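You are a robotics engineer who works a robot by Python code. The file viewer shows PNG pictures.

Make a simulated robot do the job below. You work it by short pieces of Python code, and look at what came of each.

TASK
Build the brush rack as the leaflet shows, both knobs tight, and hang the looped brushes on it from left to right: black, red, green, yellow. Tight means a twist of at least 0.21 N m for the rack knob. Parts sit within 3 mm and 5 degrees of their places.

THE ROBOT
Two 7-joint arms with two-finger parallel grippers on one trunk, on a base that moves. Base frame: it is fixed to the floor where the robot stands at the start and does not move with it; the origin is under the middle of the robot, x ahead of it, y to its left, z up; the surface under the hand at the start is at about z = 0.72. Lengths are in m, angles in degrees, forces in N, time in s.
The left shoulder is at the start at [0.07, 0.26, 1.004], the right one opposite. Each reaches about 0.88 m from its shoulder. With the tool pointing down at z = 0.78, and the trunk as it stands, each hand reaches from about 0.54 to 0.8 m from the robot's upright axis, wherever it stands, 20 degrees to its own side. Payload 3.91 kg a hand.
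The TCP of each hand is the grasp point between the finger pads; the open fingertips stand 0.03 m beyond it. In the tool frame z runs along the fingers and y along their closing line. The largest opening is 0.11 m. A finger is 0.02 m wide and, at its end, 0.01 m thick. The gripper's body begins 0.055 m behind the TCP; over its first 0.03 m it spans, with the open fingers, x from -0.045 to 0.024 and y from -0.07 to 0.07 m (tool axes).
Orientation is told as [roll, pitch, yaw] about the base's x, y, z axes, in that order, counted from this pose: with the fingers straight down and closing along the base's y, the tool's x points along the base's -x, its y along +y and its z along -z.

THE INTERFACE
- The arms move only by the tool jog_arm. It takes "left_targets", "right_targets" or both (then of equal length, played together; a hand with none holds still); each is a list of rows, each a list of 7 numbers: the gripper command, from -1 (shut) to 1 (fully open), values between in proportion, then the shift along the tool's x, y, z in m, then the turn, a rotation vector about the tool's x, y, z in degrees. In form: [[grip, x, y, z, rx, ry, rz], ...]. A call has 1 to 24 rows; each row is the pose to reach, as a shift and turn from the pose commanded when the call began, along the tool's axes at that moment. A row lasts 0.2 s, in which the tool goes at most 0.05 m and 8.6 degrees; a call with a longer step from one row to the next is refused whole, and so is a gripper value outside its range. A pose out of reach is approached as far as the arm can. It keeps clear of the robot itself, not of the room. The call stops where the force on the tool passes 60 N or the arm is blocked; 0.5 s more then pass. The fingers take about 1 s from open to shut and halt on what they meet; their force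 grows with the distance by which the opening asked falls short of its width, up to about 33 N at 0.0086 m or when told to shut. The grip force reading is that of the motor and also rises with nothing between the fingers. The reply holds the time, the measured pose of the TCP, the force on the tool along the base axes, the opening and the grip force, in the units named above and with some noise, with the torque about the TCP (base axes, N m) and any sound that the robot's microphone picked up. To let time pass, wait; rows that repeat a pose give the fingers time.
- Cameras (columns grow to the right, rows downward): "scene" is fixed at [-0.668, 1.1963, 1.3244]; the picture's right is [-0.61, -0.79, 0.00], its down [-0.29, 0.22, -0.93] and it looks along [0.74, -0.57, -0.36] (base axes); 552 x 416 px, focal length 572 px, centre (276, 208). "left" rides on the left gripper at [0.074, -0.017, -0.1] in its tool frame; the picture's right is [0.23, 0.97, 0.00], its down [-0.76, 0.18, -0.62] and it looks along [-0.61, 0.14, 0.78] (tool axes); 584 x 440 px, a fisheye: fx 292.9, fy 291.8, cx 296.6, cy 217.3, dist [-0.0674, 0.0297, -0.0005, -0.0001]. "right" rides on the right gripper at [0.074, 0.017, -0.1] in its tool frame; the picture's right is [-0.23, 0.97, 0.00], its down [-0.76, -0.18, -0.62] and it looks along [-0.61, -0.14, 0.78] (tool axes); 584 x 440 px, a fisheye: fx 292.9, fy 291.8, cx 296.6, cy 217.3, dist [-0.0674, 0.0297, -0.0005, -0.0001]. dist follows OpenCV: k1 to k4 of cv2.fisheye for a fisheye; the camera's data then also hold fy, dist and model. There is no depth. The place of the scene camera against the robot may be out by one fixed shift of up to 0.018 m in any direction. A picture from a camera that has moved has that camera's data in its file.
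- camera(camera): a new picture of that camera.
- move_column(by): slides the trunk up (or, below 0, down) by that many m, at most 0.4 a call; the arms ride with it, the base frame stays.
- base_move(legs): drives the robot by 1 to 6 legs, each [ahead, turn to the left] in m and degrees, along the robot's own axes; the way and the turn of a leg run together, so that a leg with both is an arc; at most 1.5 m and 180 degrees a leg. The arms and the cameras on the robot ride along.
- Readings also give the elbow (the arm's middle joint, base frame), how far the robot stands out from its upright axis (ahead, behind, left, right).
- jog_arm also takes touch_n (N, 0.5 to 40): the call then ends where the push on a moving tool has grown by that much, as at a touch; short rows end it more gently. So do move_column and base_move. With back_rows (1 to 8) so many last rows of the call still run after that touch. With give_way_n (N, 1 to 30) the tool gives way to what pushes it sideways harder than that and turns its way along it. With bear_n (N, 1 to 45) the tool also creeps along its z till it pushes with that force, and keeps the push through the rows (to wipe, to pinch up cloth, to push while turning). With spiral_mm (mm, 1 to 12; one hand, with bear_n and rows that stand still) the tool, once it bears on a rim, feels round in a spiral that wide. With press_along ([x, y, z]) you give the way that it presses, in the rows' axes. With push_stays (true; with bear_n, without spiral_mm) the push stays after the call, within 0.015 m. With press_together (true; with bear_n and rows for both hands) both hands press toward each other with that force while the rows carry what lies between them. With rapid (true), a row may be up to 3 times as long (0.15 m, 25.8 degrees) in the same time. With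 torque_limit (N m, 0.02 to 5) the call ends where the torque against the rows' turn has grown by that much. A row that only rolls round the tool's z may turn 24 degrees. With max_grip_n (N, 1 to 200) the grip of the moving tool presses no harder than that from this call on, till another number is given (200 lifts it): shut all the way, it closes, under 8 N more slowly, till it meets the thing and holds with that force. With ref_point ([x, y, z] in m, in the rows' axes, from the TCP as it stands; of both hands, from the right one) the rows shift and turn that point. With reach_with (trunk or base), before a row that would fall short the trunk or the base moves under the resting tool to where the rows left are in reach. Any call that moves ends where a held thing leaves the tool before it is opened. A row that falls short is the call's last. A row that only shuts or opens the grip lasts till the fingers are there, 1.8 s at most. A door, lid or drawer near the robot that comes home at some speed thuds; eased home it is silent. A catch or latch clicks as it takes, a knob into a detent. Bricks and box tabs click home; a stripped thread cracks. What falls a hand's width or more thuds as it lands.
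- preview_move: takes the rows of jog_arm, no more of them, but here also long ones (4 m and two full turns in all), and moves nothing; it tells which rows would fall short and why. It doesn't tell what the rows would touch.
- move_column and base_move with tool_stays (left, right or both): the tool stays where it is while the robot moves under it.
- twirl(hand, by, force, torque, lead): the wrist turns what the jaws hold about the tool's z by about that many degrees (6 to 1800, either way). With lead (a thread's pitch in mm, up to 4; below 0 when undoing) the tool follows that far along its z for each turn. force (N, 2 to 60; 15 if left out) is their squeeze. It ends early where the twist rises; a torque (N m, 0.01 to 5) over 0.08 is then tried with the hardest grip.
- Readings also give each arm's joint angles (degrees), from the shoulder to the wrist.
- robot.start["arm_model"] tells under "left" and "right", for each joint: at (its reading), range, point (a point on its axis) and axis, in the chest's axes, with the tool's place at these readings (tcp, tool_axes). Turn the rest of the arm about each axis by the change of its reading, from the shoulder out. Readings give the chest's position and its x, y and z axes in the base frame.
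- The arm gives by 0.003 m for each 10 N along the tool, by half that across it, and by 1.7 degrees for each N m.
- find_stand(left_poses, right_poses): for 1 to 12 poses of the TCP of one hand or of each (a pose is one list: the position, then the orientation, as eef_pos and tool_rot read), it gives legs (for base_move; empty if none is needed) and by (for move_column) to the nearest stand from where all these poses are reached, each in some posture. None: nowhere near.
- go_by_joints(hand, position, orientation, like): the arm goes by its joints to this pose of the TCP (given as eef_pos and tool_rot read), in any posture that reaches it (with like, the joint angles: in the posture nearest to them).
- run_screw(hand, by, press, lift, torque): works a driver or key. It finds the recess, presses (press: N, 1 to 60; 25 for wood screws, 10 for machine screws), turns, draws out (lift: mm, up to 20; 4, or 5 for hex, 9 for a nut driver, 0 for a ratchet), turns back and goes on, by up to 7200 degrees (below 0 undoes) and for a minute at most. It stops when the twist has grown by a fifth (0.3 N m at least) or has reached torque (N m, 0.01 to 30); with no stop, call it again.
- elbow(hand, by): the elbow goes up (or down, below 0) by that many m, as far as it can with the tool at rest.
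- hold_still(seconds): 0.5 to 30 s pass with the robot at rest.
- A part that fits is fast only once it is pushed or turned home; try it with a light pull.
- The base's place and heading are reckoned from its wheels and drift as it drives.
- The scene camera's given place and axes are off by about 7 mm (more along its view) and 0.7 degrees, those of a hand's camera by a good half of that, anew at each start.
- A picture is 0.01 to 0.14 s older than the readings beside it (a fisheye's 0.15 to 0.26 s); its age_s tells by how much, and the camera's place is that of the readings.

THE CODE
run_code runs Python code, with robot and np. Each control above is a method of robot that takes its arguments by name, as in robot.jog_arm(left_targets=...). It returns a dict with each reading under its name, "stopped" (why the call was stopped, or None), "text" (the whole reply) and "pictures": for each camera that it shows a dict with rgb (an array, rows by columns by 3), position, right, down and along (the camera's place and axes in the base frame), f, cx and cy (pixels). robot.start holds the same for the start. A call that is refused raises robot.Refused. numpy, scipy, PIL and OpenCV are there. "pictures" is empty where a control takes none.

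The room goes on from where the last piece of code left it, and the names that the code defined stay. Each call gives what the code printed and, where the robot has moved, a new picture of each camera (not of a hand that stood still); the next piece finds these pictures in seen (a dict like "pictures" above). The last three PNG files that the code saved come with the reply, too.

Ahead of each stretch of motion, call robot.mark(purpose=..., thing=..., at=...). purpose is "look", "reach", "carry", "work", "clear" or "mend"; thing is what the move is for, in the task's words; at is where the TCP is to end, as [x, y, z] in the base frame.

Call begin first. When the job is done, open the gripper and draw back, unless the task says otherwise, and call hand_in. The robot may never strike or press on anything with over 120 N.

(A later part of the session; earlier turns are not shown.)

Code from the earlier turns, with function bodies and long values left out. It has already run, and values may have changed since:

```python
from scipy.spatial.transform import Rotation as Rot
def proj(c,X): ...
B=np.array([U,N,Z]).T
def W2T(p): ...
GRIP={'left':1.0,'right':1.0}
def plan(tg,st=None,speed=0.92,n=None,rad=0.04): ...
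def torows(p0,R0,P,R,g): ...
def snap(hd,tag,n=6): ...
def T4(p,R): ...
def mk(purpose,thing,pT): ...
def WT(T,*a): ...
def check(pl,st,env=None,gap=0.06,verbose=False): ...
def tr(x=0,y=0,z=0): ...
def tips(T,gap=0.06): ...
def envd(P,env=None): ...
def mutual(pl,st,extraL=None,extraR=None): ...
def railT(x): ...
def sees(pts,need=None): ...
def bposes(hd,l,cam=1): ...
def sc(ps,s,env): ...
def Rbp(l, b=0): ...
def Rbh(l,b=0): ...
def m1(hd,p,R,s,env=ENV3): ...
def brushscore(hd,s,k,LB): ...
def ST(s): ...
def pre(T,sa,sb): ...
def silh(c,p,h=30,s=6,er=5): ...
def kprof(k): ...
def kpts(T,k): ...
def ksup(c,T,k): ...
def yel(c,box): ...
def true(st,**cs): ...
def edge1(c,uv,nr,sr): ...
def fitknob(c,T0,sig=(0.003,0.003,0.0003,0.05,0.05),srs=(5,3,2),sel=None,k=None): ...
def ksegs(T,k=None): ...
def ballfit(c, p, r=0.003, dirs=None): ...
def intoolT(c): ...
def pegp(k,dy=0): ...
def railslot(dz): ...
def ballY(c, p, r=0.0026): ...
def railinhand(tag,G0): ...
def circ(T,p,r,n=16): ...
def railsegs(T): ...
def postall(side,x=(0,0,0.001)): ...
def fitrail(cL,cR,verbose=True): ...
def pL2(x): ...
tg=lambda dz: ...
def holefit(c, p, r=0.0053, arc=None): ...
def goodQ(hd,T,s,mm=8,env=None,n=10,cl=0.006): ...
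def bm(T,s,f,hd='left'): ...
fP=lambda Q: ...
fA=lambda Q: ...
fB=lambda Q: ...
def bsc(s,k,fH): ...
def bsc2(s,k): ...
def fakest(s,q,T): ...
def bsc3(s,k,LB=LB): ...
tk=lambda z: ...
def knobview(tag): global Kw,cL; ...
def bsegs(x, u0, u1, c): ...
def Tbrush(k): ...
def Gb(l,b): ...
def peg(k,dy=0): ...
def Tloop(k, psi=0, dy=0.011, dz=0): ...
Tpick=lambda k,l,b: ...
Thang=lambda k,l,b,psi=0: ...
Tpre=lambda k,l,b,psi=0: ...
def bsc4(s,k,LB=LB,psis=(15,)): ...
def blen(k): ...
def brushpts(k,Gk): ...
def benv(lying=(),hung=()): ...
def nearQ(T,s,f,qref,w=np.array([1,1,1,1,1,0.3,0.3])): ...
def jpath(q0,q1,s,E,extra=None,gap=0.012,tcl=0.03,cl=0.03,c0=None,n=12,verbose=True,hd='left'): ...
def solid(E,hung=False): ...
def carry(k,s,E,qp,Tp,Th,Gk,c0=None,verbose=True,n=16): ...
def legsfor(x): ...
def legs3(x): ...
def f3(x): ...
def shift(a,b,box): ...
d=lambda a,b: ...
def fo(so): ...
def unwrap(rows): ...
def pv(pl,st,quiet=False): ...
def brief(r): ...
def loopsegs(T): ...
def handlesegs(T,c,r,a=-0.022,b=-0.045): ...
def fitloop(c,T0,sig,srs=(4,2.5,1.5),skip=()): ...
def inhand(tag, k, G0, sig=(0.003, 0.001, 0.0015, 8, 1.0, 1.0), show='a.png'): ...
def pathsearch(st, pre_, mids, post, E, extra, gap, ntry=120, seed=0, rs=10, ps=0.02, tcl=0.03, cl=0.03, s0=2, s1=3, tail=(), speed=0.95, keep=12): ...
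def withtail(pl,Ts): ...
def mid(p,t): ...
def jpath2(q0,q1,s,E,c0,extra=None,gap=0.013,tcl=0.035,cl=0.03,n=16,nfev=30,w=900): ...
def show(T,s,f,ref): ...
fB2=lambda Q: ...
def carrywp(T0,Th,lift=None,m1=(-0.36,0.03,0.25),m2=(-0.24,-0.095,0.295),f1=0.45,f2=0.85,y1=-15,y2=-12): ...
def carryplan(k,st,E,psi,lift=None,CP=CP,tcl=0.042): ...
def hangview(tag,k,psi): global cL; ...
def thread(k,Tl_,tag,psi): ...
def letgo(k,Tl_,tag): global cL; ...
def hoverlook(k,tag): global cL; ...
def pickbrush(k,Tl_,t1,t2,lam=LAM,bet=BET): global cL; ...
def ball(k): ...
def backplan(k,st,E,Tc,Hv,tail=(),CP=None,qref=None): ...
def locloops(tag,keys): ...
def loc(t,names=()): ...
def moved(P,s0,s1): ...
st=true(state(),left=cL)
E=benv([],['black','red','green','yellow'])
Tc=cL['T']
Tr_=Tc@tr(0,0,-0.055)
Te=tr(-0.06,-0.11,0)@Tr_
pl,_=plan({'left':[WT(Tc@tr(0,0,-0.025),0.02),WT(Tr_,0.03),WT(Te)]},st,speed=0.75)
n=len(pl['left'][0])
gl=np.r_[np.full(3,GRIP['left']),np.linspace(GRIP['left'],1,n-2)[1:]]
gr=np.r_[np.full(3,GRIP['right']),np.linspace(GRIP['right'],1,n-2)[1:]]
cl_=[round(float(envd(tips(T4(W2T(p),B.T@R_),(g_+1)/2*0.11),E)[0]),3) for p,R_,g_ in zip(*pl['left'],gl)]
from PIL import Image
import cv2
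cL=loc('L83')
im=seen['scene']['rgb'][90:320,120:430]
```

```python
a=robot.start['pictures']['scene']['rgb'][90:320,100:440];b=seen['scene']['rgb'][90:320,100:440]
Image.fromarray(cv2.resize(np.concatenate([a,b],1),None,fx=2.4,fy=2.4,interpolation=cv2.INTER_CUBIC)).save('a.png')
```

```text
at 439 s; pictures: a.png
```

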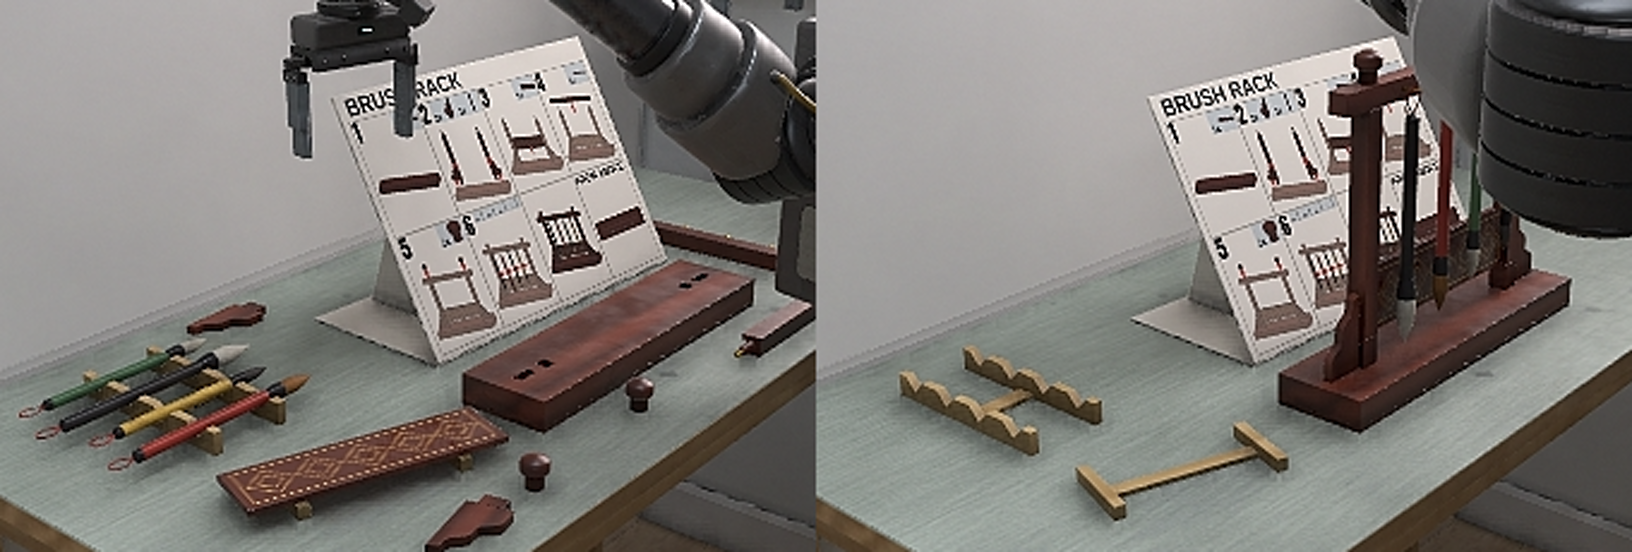

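Request:
hand_in()

```text
Handed in.
```

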